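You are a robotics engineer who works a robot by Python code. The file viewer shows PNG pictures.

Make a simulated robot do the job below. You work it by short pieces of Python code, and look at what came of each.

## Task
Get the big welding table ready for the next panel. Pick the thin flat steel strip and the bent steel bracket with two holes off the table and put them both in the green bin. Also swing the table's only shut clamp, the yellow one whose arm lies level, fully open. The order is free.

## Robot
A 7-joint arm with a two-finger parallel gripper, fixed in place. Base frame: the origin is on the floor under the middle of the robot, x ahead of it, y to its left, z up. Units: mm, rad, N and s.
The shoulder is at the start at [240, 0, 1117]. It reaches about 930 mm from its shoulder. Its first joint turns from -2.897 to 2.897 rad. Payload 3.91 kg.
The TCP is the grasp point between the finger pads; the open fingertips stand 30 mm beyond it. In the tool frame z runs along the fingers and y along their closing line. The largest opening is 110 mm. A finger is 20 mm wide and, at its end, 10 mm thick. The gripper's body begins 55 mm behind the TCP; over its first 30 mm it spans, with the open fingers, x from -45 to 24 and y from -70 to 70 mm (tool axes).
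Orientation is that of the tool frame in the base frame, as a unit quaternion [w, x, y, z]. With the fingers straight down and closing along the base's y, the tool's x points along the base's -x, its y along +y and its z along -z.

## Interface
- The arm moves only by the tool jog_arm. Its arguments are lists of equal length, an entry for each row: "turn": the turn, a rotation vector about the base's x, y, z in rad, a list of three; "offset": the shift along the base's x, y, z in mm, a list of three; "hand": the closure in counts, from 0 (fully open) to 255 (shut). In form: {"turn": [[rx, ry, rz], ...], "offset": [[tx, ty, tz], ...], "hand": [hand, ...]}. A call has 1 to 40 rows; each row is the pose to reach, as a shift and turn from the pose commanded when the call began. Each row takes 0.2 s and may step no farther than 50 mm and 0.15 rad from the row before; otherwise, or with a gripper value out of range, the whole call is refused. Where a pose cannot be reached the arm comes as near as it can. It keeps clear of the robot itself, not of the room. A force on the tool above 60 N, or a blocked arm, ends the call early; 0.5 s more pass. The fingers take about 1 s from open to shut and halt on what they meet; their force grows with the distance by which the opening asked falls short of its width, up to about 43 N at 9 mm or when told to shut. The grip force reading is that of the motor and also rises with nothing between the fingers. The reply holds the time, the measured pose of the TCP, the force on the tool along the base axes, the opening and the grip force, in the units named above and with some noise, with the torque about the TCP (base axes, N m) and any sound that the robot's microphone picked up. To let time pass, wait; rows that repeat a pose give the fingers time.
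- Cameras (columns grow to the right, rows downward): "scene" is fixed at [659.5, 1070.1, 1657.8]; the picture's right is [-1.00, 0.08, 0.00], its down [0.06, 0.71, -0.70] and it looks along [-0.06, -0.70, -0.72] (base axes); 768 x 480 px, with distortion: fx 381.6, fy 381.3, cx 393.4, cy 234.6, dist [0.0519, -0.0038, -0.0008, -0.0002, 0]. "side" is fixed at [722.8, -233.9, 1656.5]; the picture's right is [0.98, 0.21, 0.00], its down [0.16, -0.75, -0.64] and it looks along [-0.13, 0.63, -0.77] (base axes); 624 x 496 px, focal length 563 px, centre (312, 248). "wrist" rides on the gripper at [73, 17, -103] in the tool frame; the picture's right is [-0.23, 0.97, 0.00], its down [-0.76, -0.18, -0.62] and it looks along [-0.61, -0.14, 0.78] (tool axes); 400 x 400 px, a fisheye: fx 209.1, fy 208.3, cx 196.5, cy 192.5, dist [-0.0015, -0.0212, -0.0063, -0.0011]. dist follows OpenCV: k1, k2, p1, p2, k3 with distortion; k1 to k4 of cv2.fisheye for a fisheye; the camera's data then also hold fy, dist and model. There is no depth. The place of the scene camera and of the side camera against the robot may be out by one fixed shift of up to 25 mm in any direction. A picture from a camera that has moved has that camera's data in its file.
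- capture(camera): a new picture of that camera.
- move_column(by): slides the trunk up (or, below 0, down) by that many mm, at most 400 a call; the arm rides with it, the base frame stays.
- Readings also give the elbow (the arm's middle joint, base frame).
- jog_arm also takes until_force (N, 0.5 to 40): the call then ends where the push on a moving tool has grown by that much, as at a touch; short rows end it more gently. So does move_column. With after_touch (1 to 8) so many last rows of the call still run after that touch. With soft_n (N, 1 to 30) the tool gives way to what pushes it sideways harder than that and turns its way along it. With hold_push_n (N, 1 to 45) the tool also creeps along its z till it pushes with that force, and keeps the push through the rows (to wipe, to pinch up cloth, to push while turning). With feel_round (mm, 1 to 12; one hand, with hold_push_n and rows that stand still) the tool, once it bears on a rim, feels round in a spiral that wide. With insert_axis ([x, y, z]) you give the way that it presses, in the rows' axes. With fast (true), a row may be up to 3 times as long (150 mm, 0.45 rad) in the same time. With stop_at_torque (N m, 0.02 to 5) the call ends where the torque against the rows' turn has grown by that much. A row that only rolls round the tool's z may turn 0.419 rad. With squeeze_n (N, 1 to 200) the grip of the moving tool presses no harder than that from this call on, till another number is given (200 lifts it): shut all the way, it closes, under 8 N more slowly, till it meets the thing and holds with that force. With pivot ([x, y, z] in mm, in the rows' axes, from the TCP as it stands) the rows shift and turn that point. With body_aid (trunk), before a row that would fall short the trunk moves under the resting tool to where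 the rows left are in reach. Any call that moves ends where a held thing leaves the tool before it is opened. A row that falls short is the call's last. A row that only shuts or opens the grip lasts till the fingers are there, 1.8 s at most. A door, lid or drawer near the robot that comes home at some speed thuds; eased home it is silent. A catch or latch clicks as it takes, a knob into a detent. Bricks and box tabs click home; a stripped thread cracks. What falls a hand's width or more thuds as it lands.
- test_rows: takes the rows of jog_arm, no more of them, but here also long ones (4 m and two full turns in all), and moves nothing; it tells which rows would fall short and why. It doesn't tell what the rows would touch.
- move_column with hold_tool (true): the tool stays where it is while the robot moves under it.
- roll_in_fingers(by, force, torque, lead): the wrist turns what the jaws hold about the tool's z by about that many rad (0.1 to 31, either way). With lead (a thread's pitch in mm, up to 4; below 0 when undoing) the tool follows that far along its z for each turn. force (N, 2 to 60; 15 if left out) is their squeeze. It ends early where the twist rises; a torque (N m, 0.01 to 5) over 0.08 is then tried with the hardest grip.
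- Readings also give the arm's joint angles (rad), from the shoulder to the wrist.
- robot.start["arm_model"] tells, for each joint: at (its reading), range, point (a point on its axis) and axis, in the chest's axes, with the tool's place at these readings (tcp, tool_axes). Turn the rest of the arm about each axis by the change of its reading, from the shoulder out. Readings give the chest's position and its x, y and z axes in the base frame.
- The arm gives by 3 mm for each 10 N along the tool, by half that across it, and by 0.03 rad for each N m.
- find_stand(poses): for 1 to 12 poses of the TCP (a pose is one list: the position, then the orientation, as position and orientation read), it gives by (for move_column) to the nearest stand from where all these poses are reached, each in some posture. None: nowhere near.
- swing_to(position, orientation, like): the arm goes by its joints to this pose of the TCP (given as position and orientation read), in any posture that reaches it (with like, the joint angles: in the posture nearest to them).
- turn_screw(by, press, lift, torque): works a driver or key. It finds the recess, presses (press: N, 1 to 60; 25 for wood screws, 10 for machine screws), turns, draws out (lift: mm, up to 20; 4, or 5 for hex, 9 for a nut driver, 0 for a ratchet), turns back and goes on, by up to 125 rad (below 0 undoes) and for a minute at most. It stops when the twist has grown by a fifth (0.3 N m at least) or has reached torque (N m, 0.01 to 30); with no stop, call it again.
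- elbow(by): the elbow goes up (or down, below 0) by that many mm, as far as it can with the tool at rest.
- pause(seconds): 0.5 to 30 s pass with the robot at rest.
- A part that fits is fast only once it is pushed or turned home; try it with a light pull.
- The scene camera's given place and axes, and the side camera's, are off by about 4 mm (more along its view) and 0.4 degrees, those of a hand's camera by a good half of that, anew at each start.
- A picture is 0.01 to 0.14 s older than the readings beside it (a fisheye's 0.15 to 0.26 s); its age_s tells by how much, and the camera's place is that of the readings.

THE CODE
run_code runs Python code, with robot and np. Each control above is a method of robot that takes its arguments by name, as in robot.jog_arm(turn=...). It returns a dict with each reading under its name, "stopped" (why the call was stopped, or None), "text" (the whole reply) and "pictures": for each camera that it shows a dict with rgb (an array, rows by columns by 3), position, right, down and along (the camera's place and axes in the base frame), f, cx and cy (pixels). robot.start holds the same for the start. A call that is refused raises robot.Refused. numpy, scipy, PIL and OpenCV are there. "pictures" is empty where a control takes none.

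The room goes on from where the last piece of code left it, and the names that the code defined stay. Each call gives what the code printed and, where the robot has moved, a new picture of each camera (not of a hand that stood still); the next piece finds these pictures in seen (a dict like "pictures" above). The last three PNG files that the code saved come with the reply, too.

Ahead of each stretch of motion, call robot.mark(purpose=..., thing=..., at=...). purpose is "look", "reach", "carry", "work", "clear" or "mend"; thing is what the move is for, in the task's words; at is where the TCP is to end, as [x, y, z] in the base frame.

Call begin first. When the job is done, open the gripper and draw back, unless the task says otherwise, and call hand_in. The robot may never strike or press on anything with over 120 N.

Request:
begin()

```text
The code runs in /workdir/runs/start0.
t: 0.0
position: [282.8, 293.5, 1236.3]
orientation: [0.0, 0.0, 1.0, 0.0]
wrist_force: [0.2, 0.4, 0.0]
torque: [0.02, 0.01, -0.02]
gripper_width: 110.0
grip_force: 0.1
joint angles: [-0.134, 2.091, -0.869, 2.032, -0.763, 1.855, -0.66]
elbow: [534.5, 69.0, 1316.3]
trunk travel left (down, up): [-632.0, 51.0]
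chest position: [139.9, -0.4, 1116.1]
chest axes: [[1.0, 0.0, 0.0], [0.0, 1.0, 0.0], [0.0, 0.0, 1.0]]
at 0 s; pictures: scene, wrist, side
```

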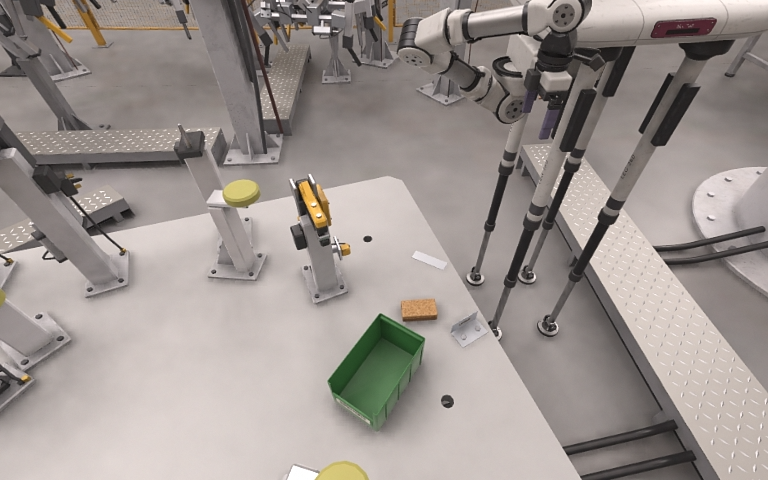

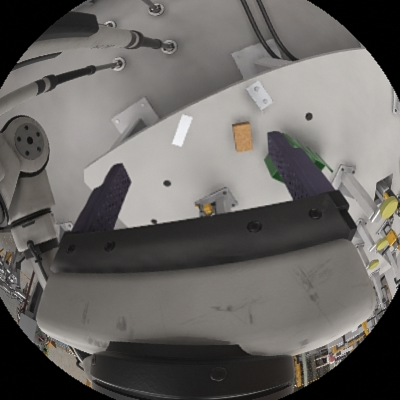

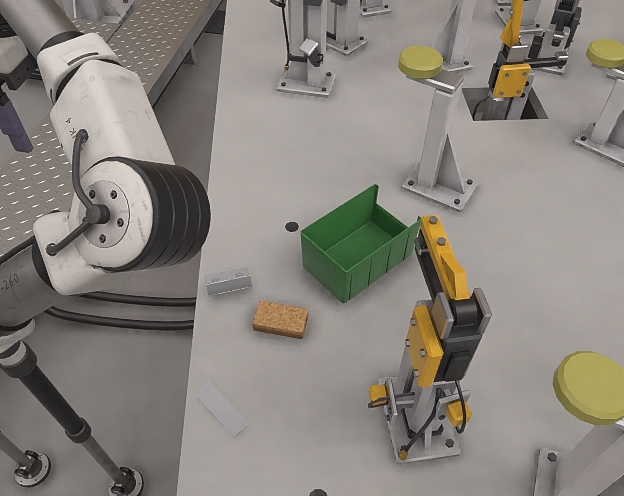

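```python
import cv2, json
from PIL import Image
S=robot.start
print(S.keys())
print(S['arm_model'])
for k,p in S['pictures'].items():
    print(k,{a:b for a,b in p.items() if a!='rgb'})
def crop(p,box,s,name):
    im=Image.fromarray(p['rgb']).crop(box); im=im.resize((im.width*s,im.height*s),Image.LANCZOS); im.save(name)
P0=S['pictures']
crop(P0['scene'],(270,160,510,440),4,'a.png')
crop(P0['side'],(340,190,520,480),4,'b.png')
crop(P0['side'],(180,160,440,460),4,'c.png')
```

```text
dict_keys(['stopped', 'text', 't', 'position', 'orientation', 'wrist_force', 'torque', 'gripper_width', 'grip_force', 'joint angles', 'elbow', 'trunk travel left (down, up)', 'chest position', 'chest axes', 'pictures', 'arm_model'])
{'at': [-0.13509, 2.0909, -0.86987, 2.03087, -0.76271, 1.85546, -0.65939], 'range': [[-2.86234, 2.86234], [-1.15192, 2.16421], [-2.56563, 2.56563], [0.03491, 2.56563], [-2.86234, 2.86234], [-2.00713, 2.00713], [-3.00197, 3.00197]], 'point': [[100.0, 0.0, 100.0], [100.0, 0.0, 0.0], [192.9, 12.6, 53.7], [394.7, 67.3, 198.6], [327.9, 149.9, 255.5], [142.2, 293.8, 324.2], [142.2, 293.8, 254.2]], 'axis': [[0.0, 0.0, -1.0], [0.1347, -0.9909, 0.0], [0.8599, 0.1169, 0.4969], [-0.2894, -0.6903, 0.6632], [-0.7587, 0.5879, 0.2808], [-0.6125, -0.7905, 0.0], [-0.0001, 0.0, -1.0]], 'slides': [False, False, False, False, False, False, False], 'tcp': [142.2, 293.8, 119.2], 'tool_axes': [[-1.0, -0.0001, 0.0001], [-0.0001, 1.0, 0.0], [-0.0001, 0.0, -1.0]]}
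scene {'position': array([ 659.5, 1070.1, 1657.8]), 'right': array([-0.9966,  0.0824,  0.    ]), 'down': array([ 0.059 ,  0.7131, -0.6985]), 'along': array([-0.0576, -0.6962, -0.7156]), 'f': 381.6, 'cx': 393.4, 'cy': 234.6, 'fy': 381.3, 'dist': array([ 0.0519, -0.0038, -0.0008, -0.0002,  0.    ]), 'model': 'radial', 'age_s': 0.087}
wrist {'position': array([ 210.4,  311.6, 1338.2]), 'right': array([2.278e-01, 9.737e-01, 2.000e-04]), 'down': array([ 0.7609, -0.1781,  0.6241]), 'along': array([ 0.6077, -0.142 , -0.7814]), 'f': 209.1, 'cx': 196.5, 'cy': 192.5, 'fy': 208.3, 'dist': array([-0.0015, -0.0212, -0.0063, -0.0011]), 'model': 'fisheye', 'age_s': 0.202}
side {'position': array([ 722.8, -233.9, 1656.5]), 'right': array([0.9783, 0.2073, 0.    ]), 'down': array([ 0.1587, -0.7487, -0.6436]), 'along': array([-0.1334,  0.6296, -0.7654]), 'f': 562.9, 'cx': 312.0, 'cy': 248.0, 'age_s': 0.099}
at 0 s; pictures: a.png, b.png, c.png
```

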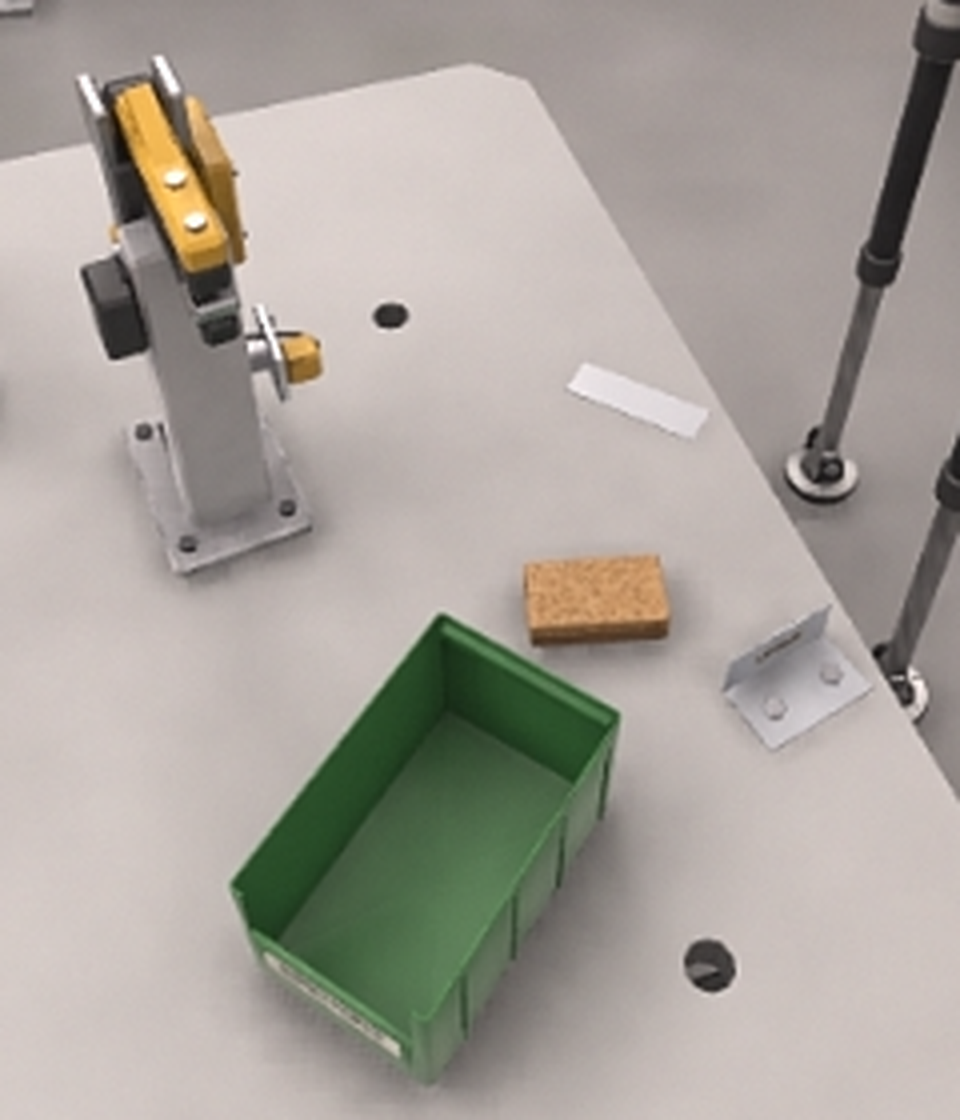

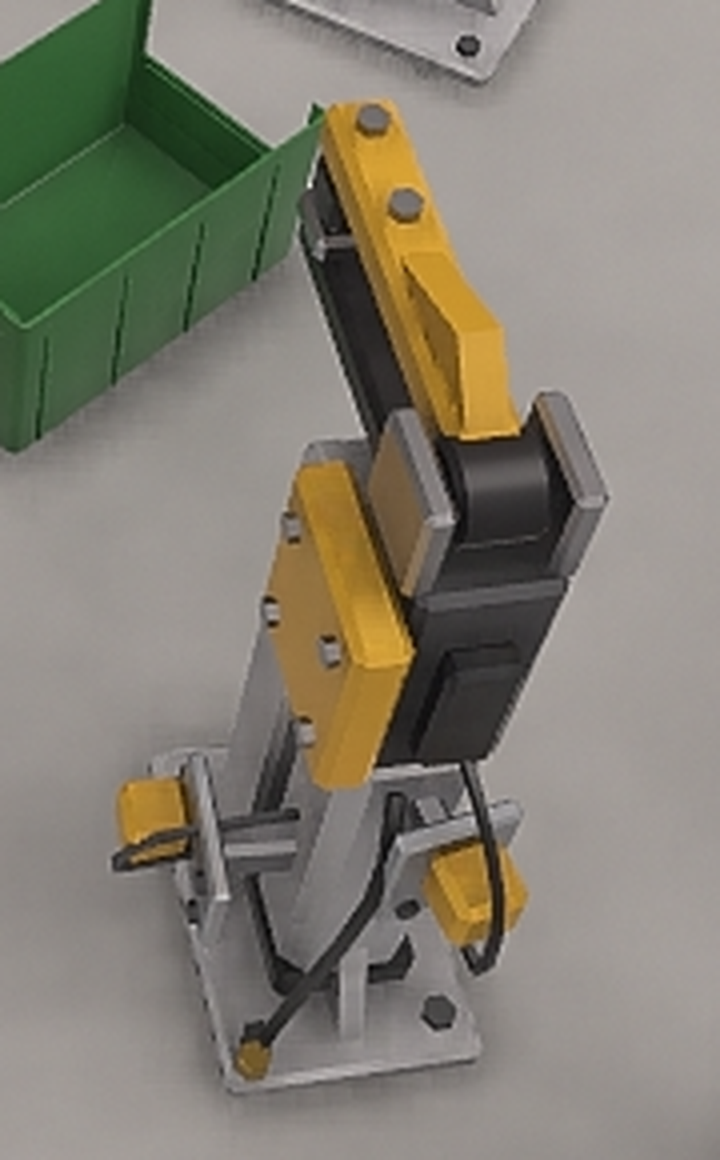

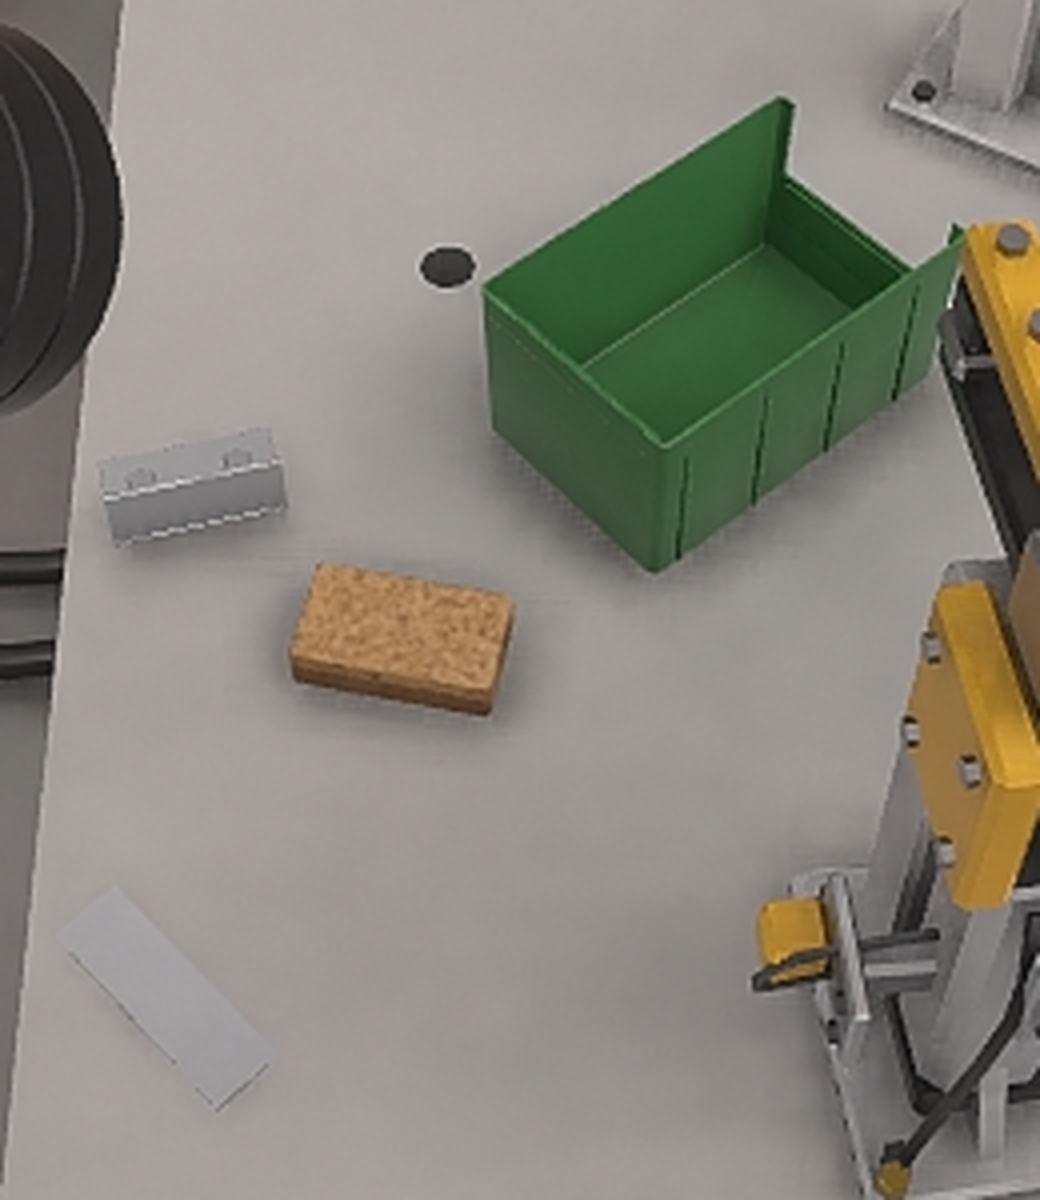

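```python
from scipy.spatial.transform import Rotation as Rot
from scipy.optimize import least_squares
np.set_printoptions(precision=1,suppress=True,linewidth=160)
def K(p): return np.array([[p['f'],0,p['cx']],[0,p.get('fy',p['f']),p['cy']],[0,0,1.]])
def RM(p): return np.array([p['right'],p['down'],p['along']],float)
def ray(p,uv):
    uv=np.array(uv,float).reshape(1,1,2)
    m=p.get('model')
    if m=='fisheye': n=cv2.fisheye.undistortPoints(uv,K(p),np.array(p['dist'],float).reshape(4,1)).ravel()
    elif m: n=cv2.undistortPoints(uv,K(p),np.array(p['dist'],float)).ravel()
    else: n=cv2.undistortPoints(uv,K(p),None).ravel()
    d=RM(p).T@np.array([n[0],n[1],1]); return np.array(p['position'],float),d/np.linalg.norm(d)
def proj(p,X):
    X=np.atleast_2d(np.array(X,float)); c=(X-p['position'])@RM(p).T
    m=p.get('model'); z=np.zeros(3)
    if m=='fisheye':
        r=np.hypot(c[:,0],c[:,1]); th=np.arctan2(r,c[:,2]); k=p['dist']
        td=th*(1+k[0]*th**2+k[1]*th**4+k[2]*th**6+k[3]*th**8)
        return np.c_[p['cx']+p['f']*td*c[:,0]/r,p['cy']+p['fy']*td*c[:,1]/r]
    return cv2.projectPoints(c.reshape(-1,1,3),z,z,K(p),np.array(p['dist'],float) if m else None)[0].reshape(-1,2)
def tri(*obs):
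    A=np.zeros((3,3));b=np.zeros(3);R=[]
    for p,uv in obs:
        o,d=ray(p,uv);M=np.eye(3)-np.outer(d,d);A+=M;b+=M@o;R.append((o,M))
    X=np.linalg.solve(A,b);return X,np.array([np.linalg.norm(M@(X-o)) for o,M in R])
def onz(p,uv,z):
    o,d=ray(p,uv);return o+d*(z-o[2])/d[2]
def cp(box,s): return lambda x,y:(box[0]+(x+.5)/s-.5,box[1]+(y+.5)/s-.5)
A=cp((270,160),4);B=cp((340,190),4);C=cp((180,160),4)
sc,sd,wr=P0['scene'],P0['side'],P0['wrist']
pairs={'strip1':(A(584,363),C(218,1110)),'strip2':(A(567,388),C(272,1062)),'strip3':(A(695,438),C(115,885)),'strip4':(A(710,412),C(58,938)),
'hole':(A(710,965),C(447,267)),
'cork1':(A(525,562),C(495,690)),'cork2':(A(660,556),C(291,655)),'cork3':(A(670,620),C(320,563)),'cork4':(A(530,627),C(515,594)),
'br_top1':(A(727,665),C(283,464)),'br_top2':(A(829,606),C(105,497)),'br_f1':(A(773,748),C(271,428)),'br_f2':(A(872,687),C(98,461)),
'bin1':(A(442,614),C(664,446)),'bin2':(A(620,714),C(484,288)),'bin3':(A(420,1016),C(785,98)),'bin4':(A(232,885),C(957,226)),
'bolt1':(A(195,220),B(372,118)),'bolt2':(A(175,178),B(405,203)),
}
for k,(a,b) in pairs.items(): print(k,*tri((sc,a),(sd,b)))
crop(wr,(130,60,350,240),5,'a.png')
crop(sc,(280,165,360,260),12,'b.png')
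crop(sd,(400,205,505,360),8,'c.png')
```

```text
strip1 [496.8 138.3 610.6] [3.5 3.5]
strip2 [515.4 166.5 609.7] [3.8 3.8]
strip3 [411.9 237.2 614. ] [2.7 2.7]
strip4 [392.4 205.6 610.1] [2.8 2.8]
hole [479.8 682.7 612.8] [3.9 3.9]
cork1 [576.8 373.  640.1] [1.1 1.1]
cork2 [466.8 373.5 636.8] [2.3 2.3]
cork3 [467.6 433.3 637.6] [3.5 3.5]
cork4 [576.7 433.3 641.4] [3.2 3.2]
br_top1 [433.8 484.  652.4] [4.1 4.1]
br_top2 [345.6 440.1 654. ] [5. 5.]
br_f1 [407.1 534.2 616.1] [2.2 2.2]
br_f2 [318.6 489.5 615.9] [5. 5.]
bin1 [645.5 477.  735.6] [2.3 2.3]
bin2 [531.3 563.7 736. ] [2.9 2.9]
bin3 [672.5 744.3 739.1] [3.2 3.2]
bin4 [781.5 660.1 741.1] [4.2 4.2]
bolt1 [ 782.7  376.5 1029.3] [1.6 1.6]
bolt2 [ 797.4  336.3 1028.9] [1.3 1.3]
at 0 s; pictures: a.png, b.png, c.png
```

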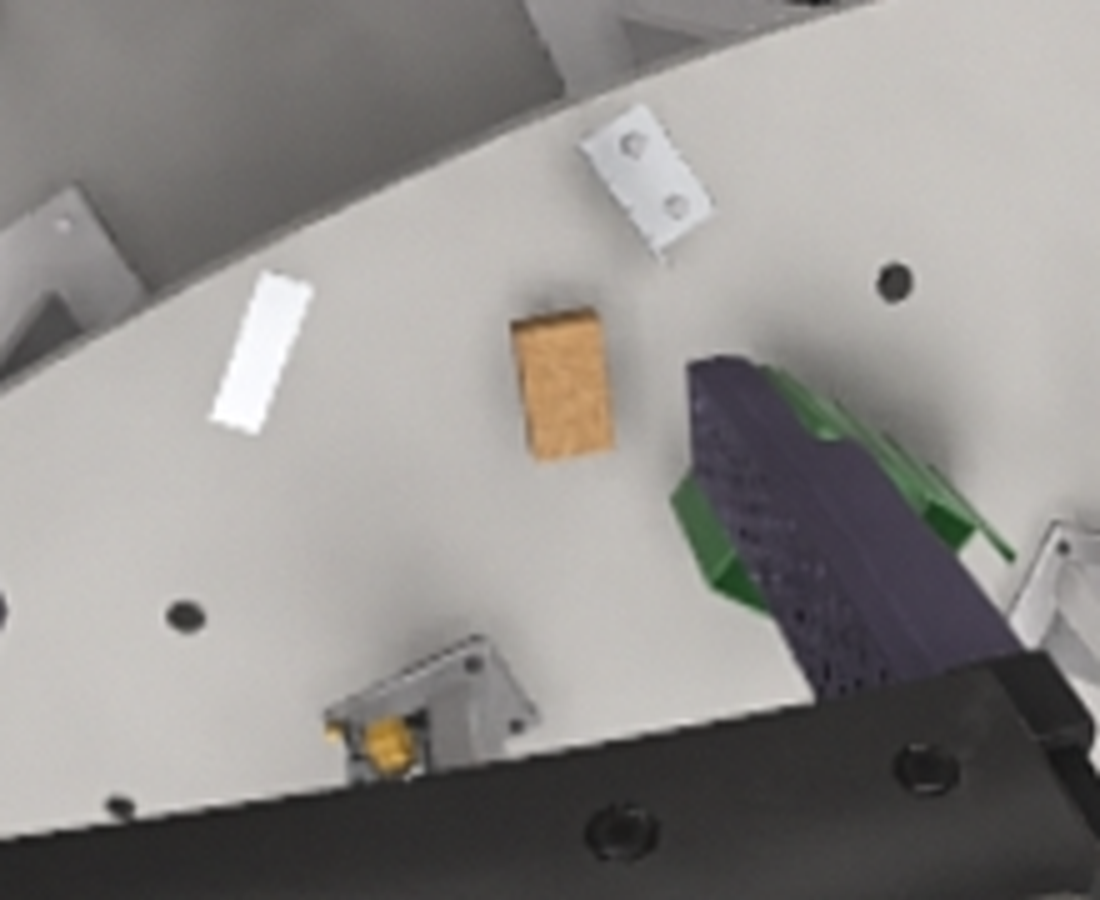

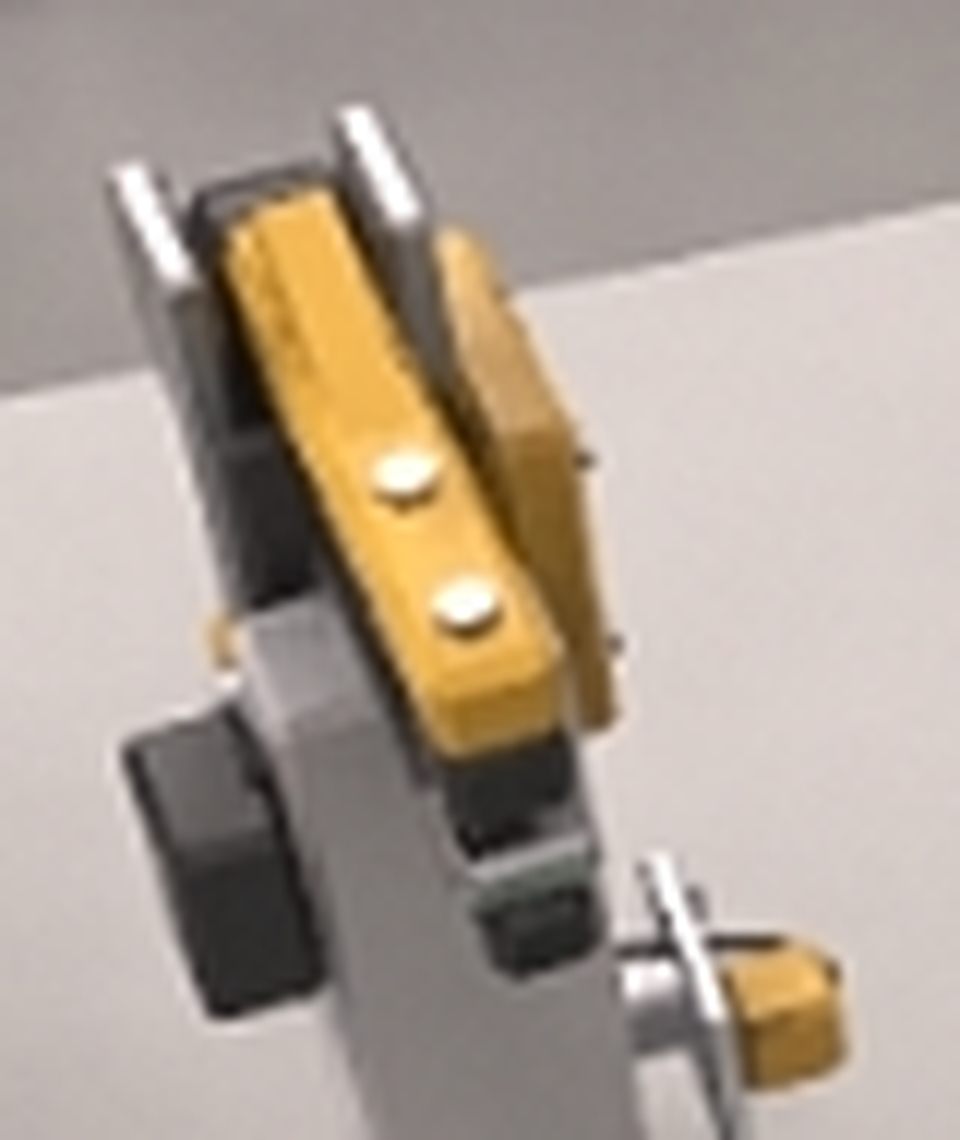

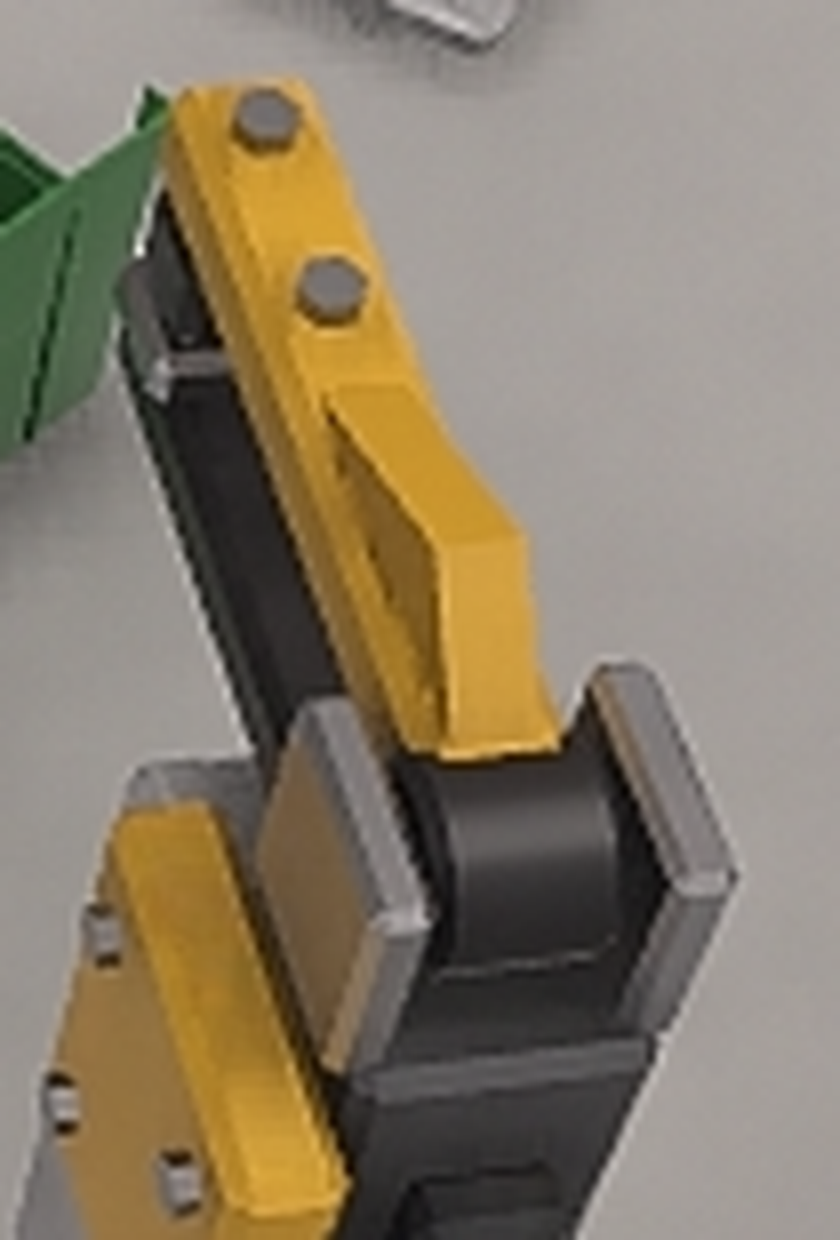

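```python
def avg(cam,n=8):
    ps=[robot.capture(camera=cam)['pictures'][cam] for _ in range(n)]
    p=dict(ps[-1]); p['rgb']=np.mean([q['rgb'].astype(float) for q in ps],0).round().astype(np.uint8)
    for k in ('position','right','down','along'): p[k]=np.mean([q[k] for q in ps],0)
    return p
sc,sd,wr=avg('scene'),avg('side'),avg('wrist')
print(wr['position'])
crop(sd,(450,0,600,130),7,'a.png')
crop(sc,(0,0,768,480),2,'b.png')
crop(sd,(0,0,624,496),2,'c.png')
```

```text
[ 210.4  311.6 1338.2]
at 0 s; pictures: a.png, b.png, c.png
```

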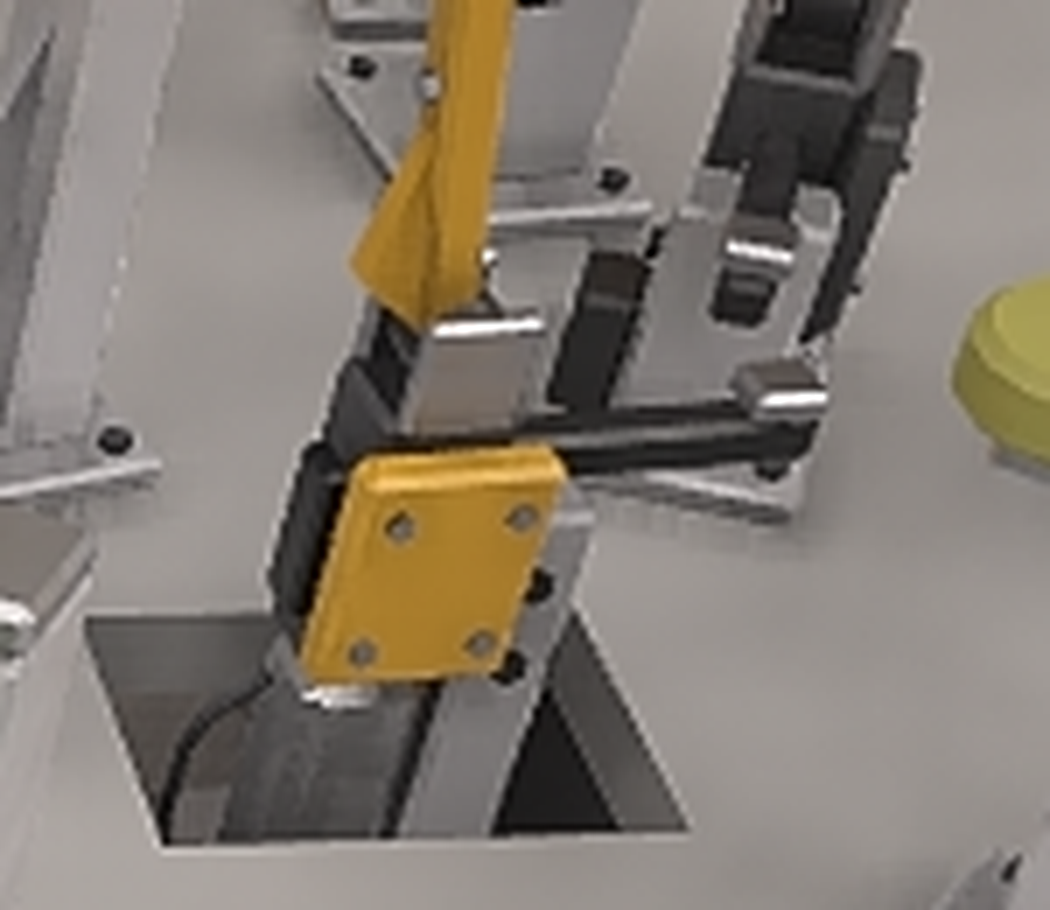

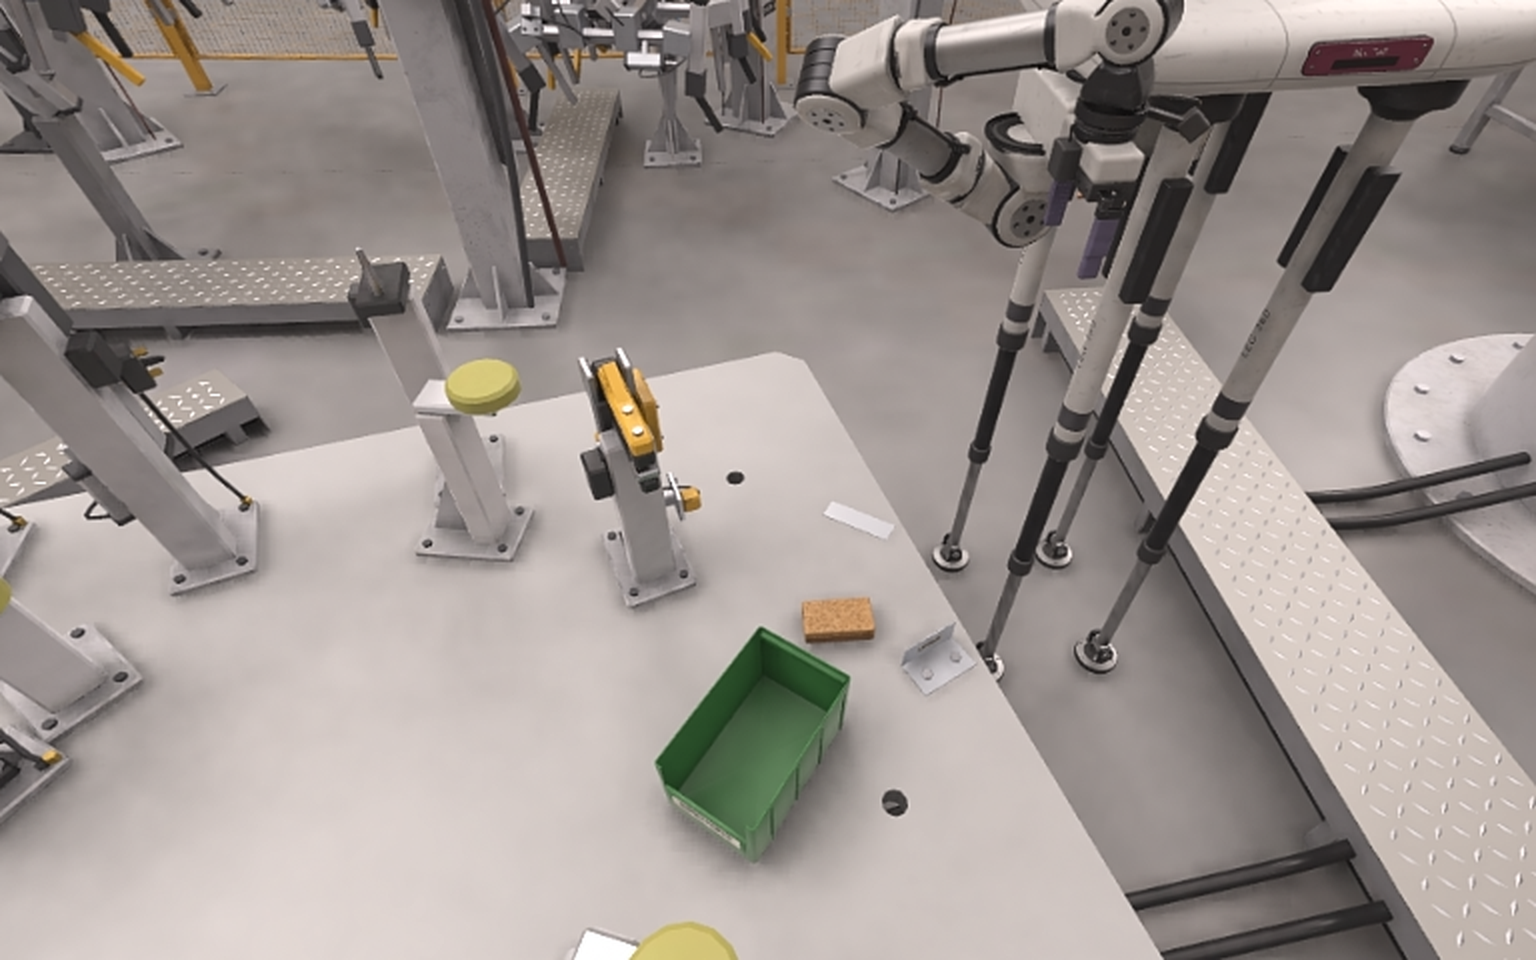

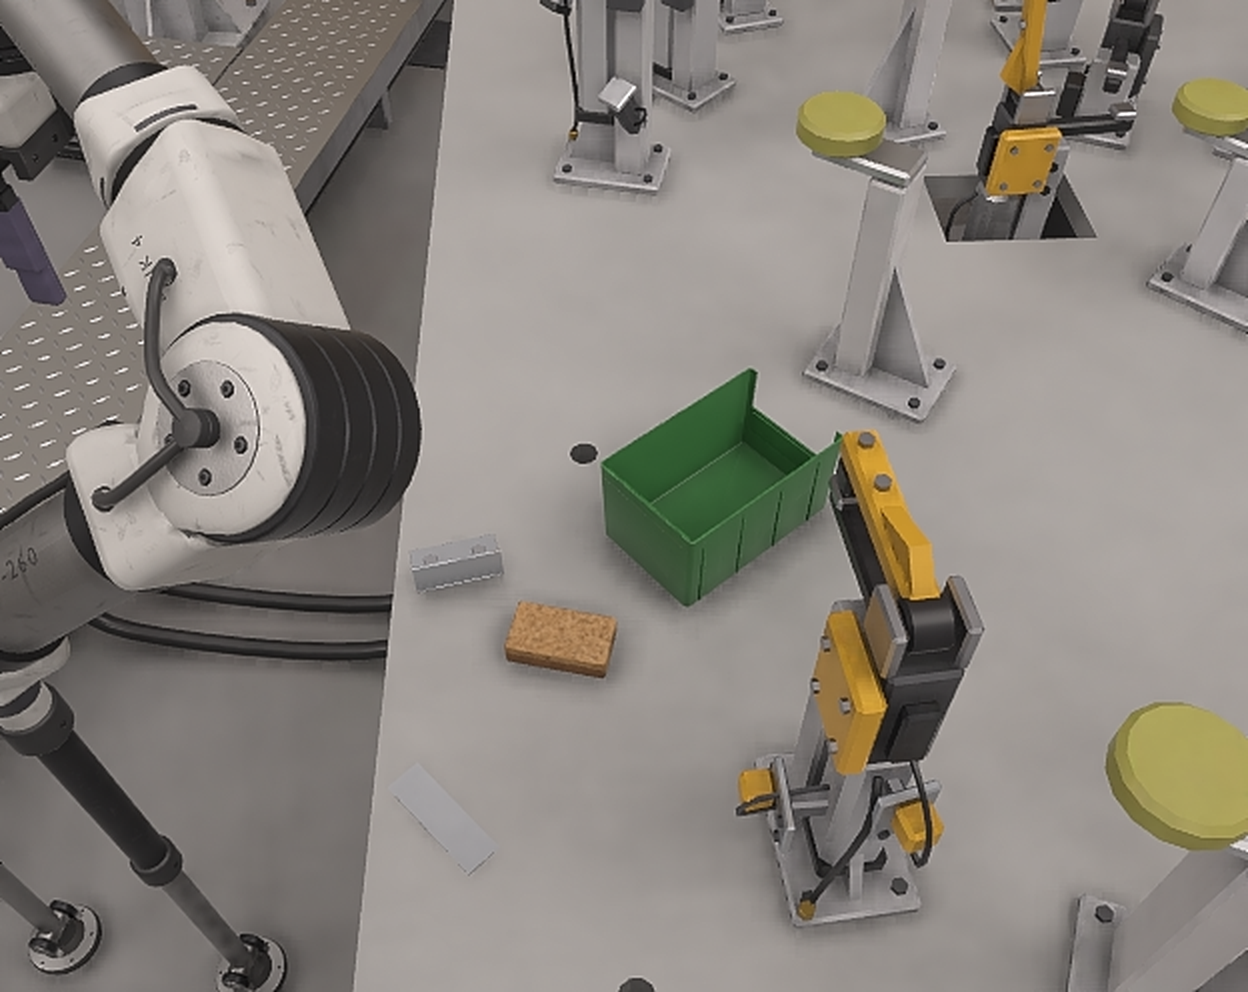

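```python
def mosaic(items,name,cols=2):
    ims=[]
    for p,box,s in items:
        im=Image.fromarray(p['rgb']).crop(box); ims.append(im.resize((im.width*s,im.height*s),Image.BICUBIC))
    w=max(i.width for i in ims);h=max(i.height for i in ims)
    M=Image.new('RGB',(w*cols,h*((len(ims)+cols-1)//cols)))
    for k,i in enumerate(ims): M.paste(i,((k%cols)*w,(k//cols)*h))
    M.save(name)
def over(p,box,s,pts,name,lines=None):
    im=Image.fromarray(p['rgb']).crop(box); im=np.array(im.resize((im.width*s,im.height*s),Image.BICUBIC))
    f=lambda X:[(int(round((u-box[0]+.5)*s-.5)),int(round((v-box[1]+.5)*s-.5))) for u,v in proj(p,X)]
    if len(pts):
        for q in f(pts): cv2.circle(im,q,3,(255,0,0),-1)
    for L in lines or []:
        q=f(L)
        for a,b in zip(q[:-1],q[1:]): cv2.line(im,a,b,(0,0,255),1,cv2.LINE_AA)
    Image.fromarray(im).save(name)
T=np.array(S['position'])
tips=[T+[x,y,-30] for x in(-10,10) for y in (-65,-55,55,65)]
over(sc,(505,50,615,150),10,tips,'a.png')
over(sd,(0,40,80,170),9,tips,'b.png')
over(wr,(0,0,400,400),3,tips,'c.png')
```

```text
at 0 s; pictures: a.png, b.png, c.png
```

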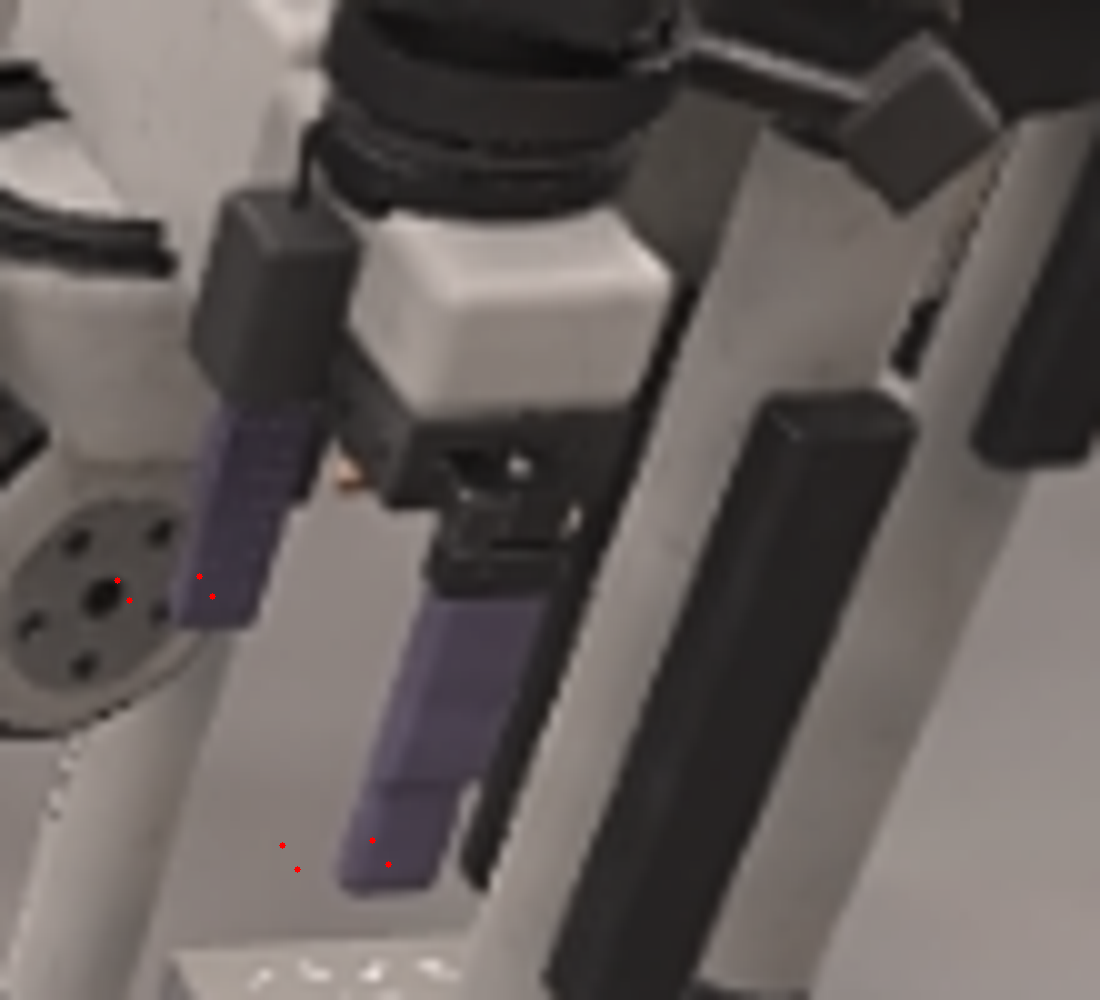

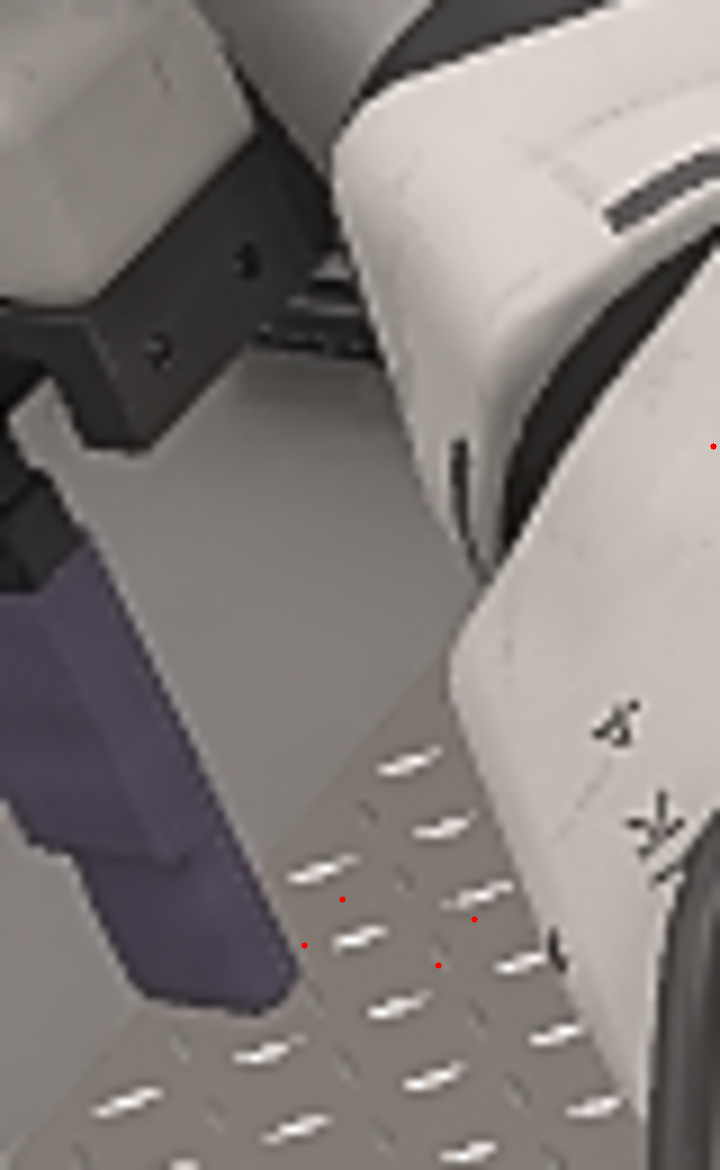

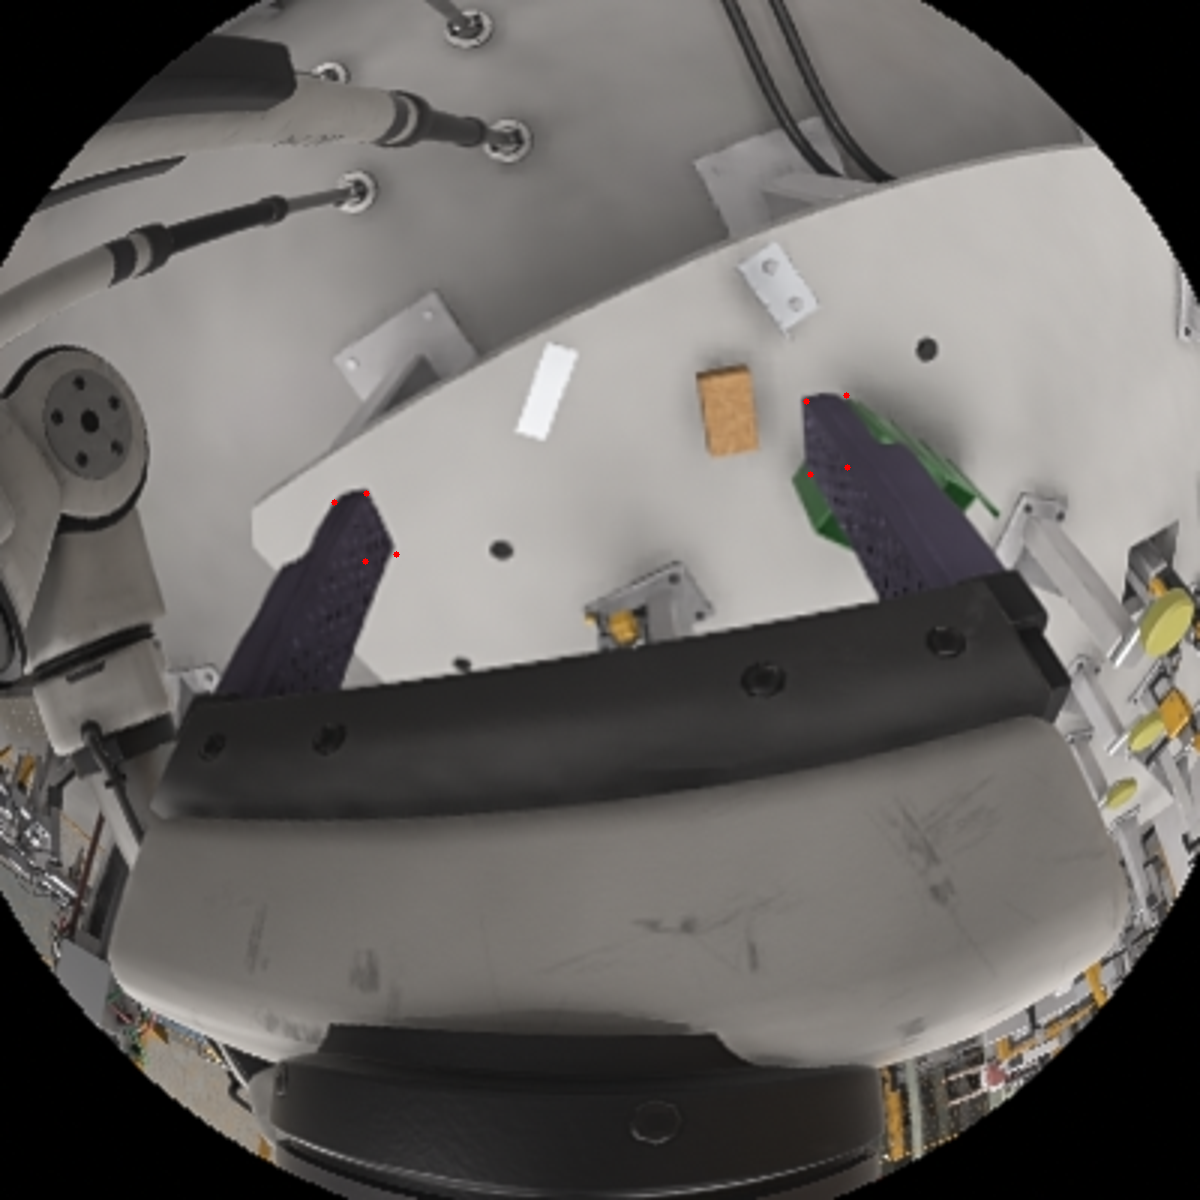

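```python
mosaic([(sc,(405,240,455,280),12),(sd,(185,375,260,445),8),(wr,(160,105,210,155),12),(sc,(445,305,495,355),12),(sd,(195,255,255,305),10),(wr,(235,70,285,120),12)],'a.png',3)
mosaic([(sc,(295,255,355,310),10),(sd,(365,365,465,465),6),(wr,(190,180,245,225),10)],'b.png',3)
```

```text
at 0 s; pictures: a.png, b.png
```

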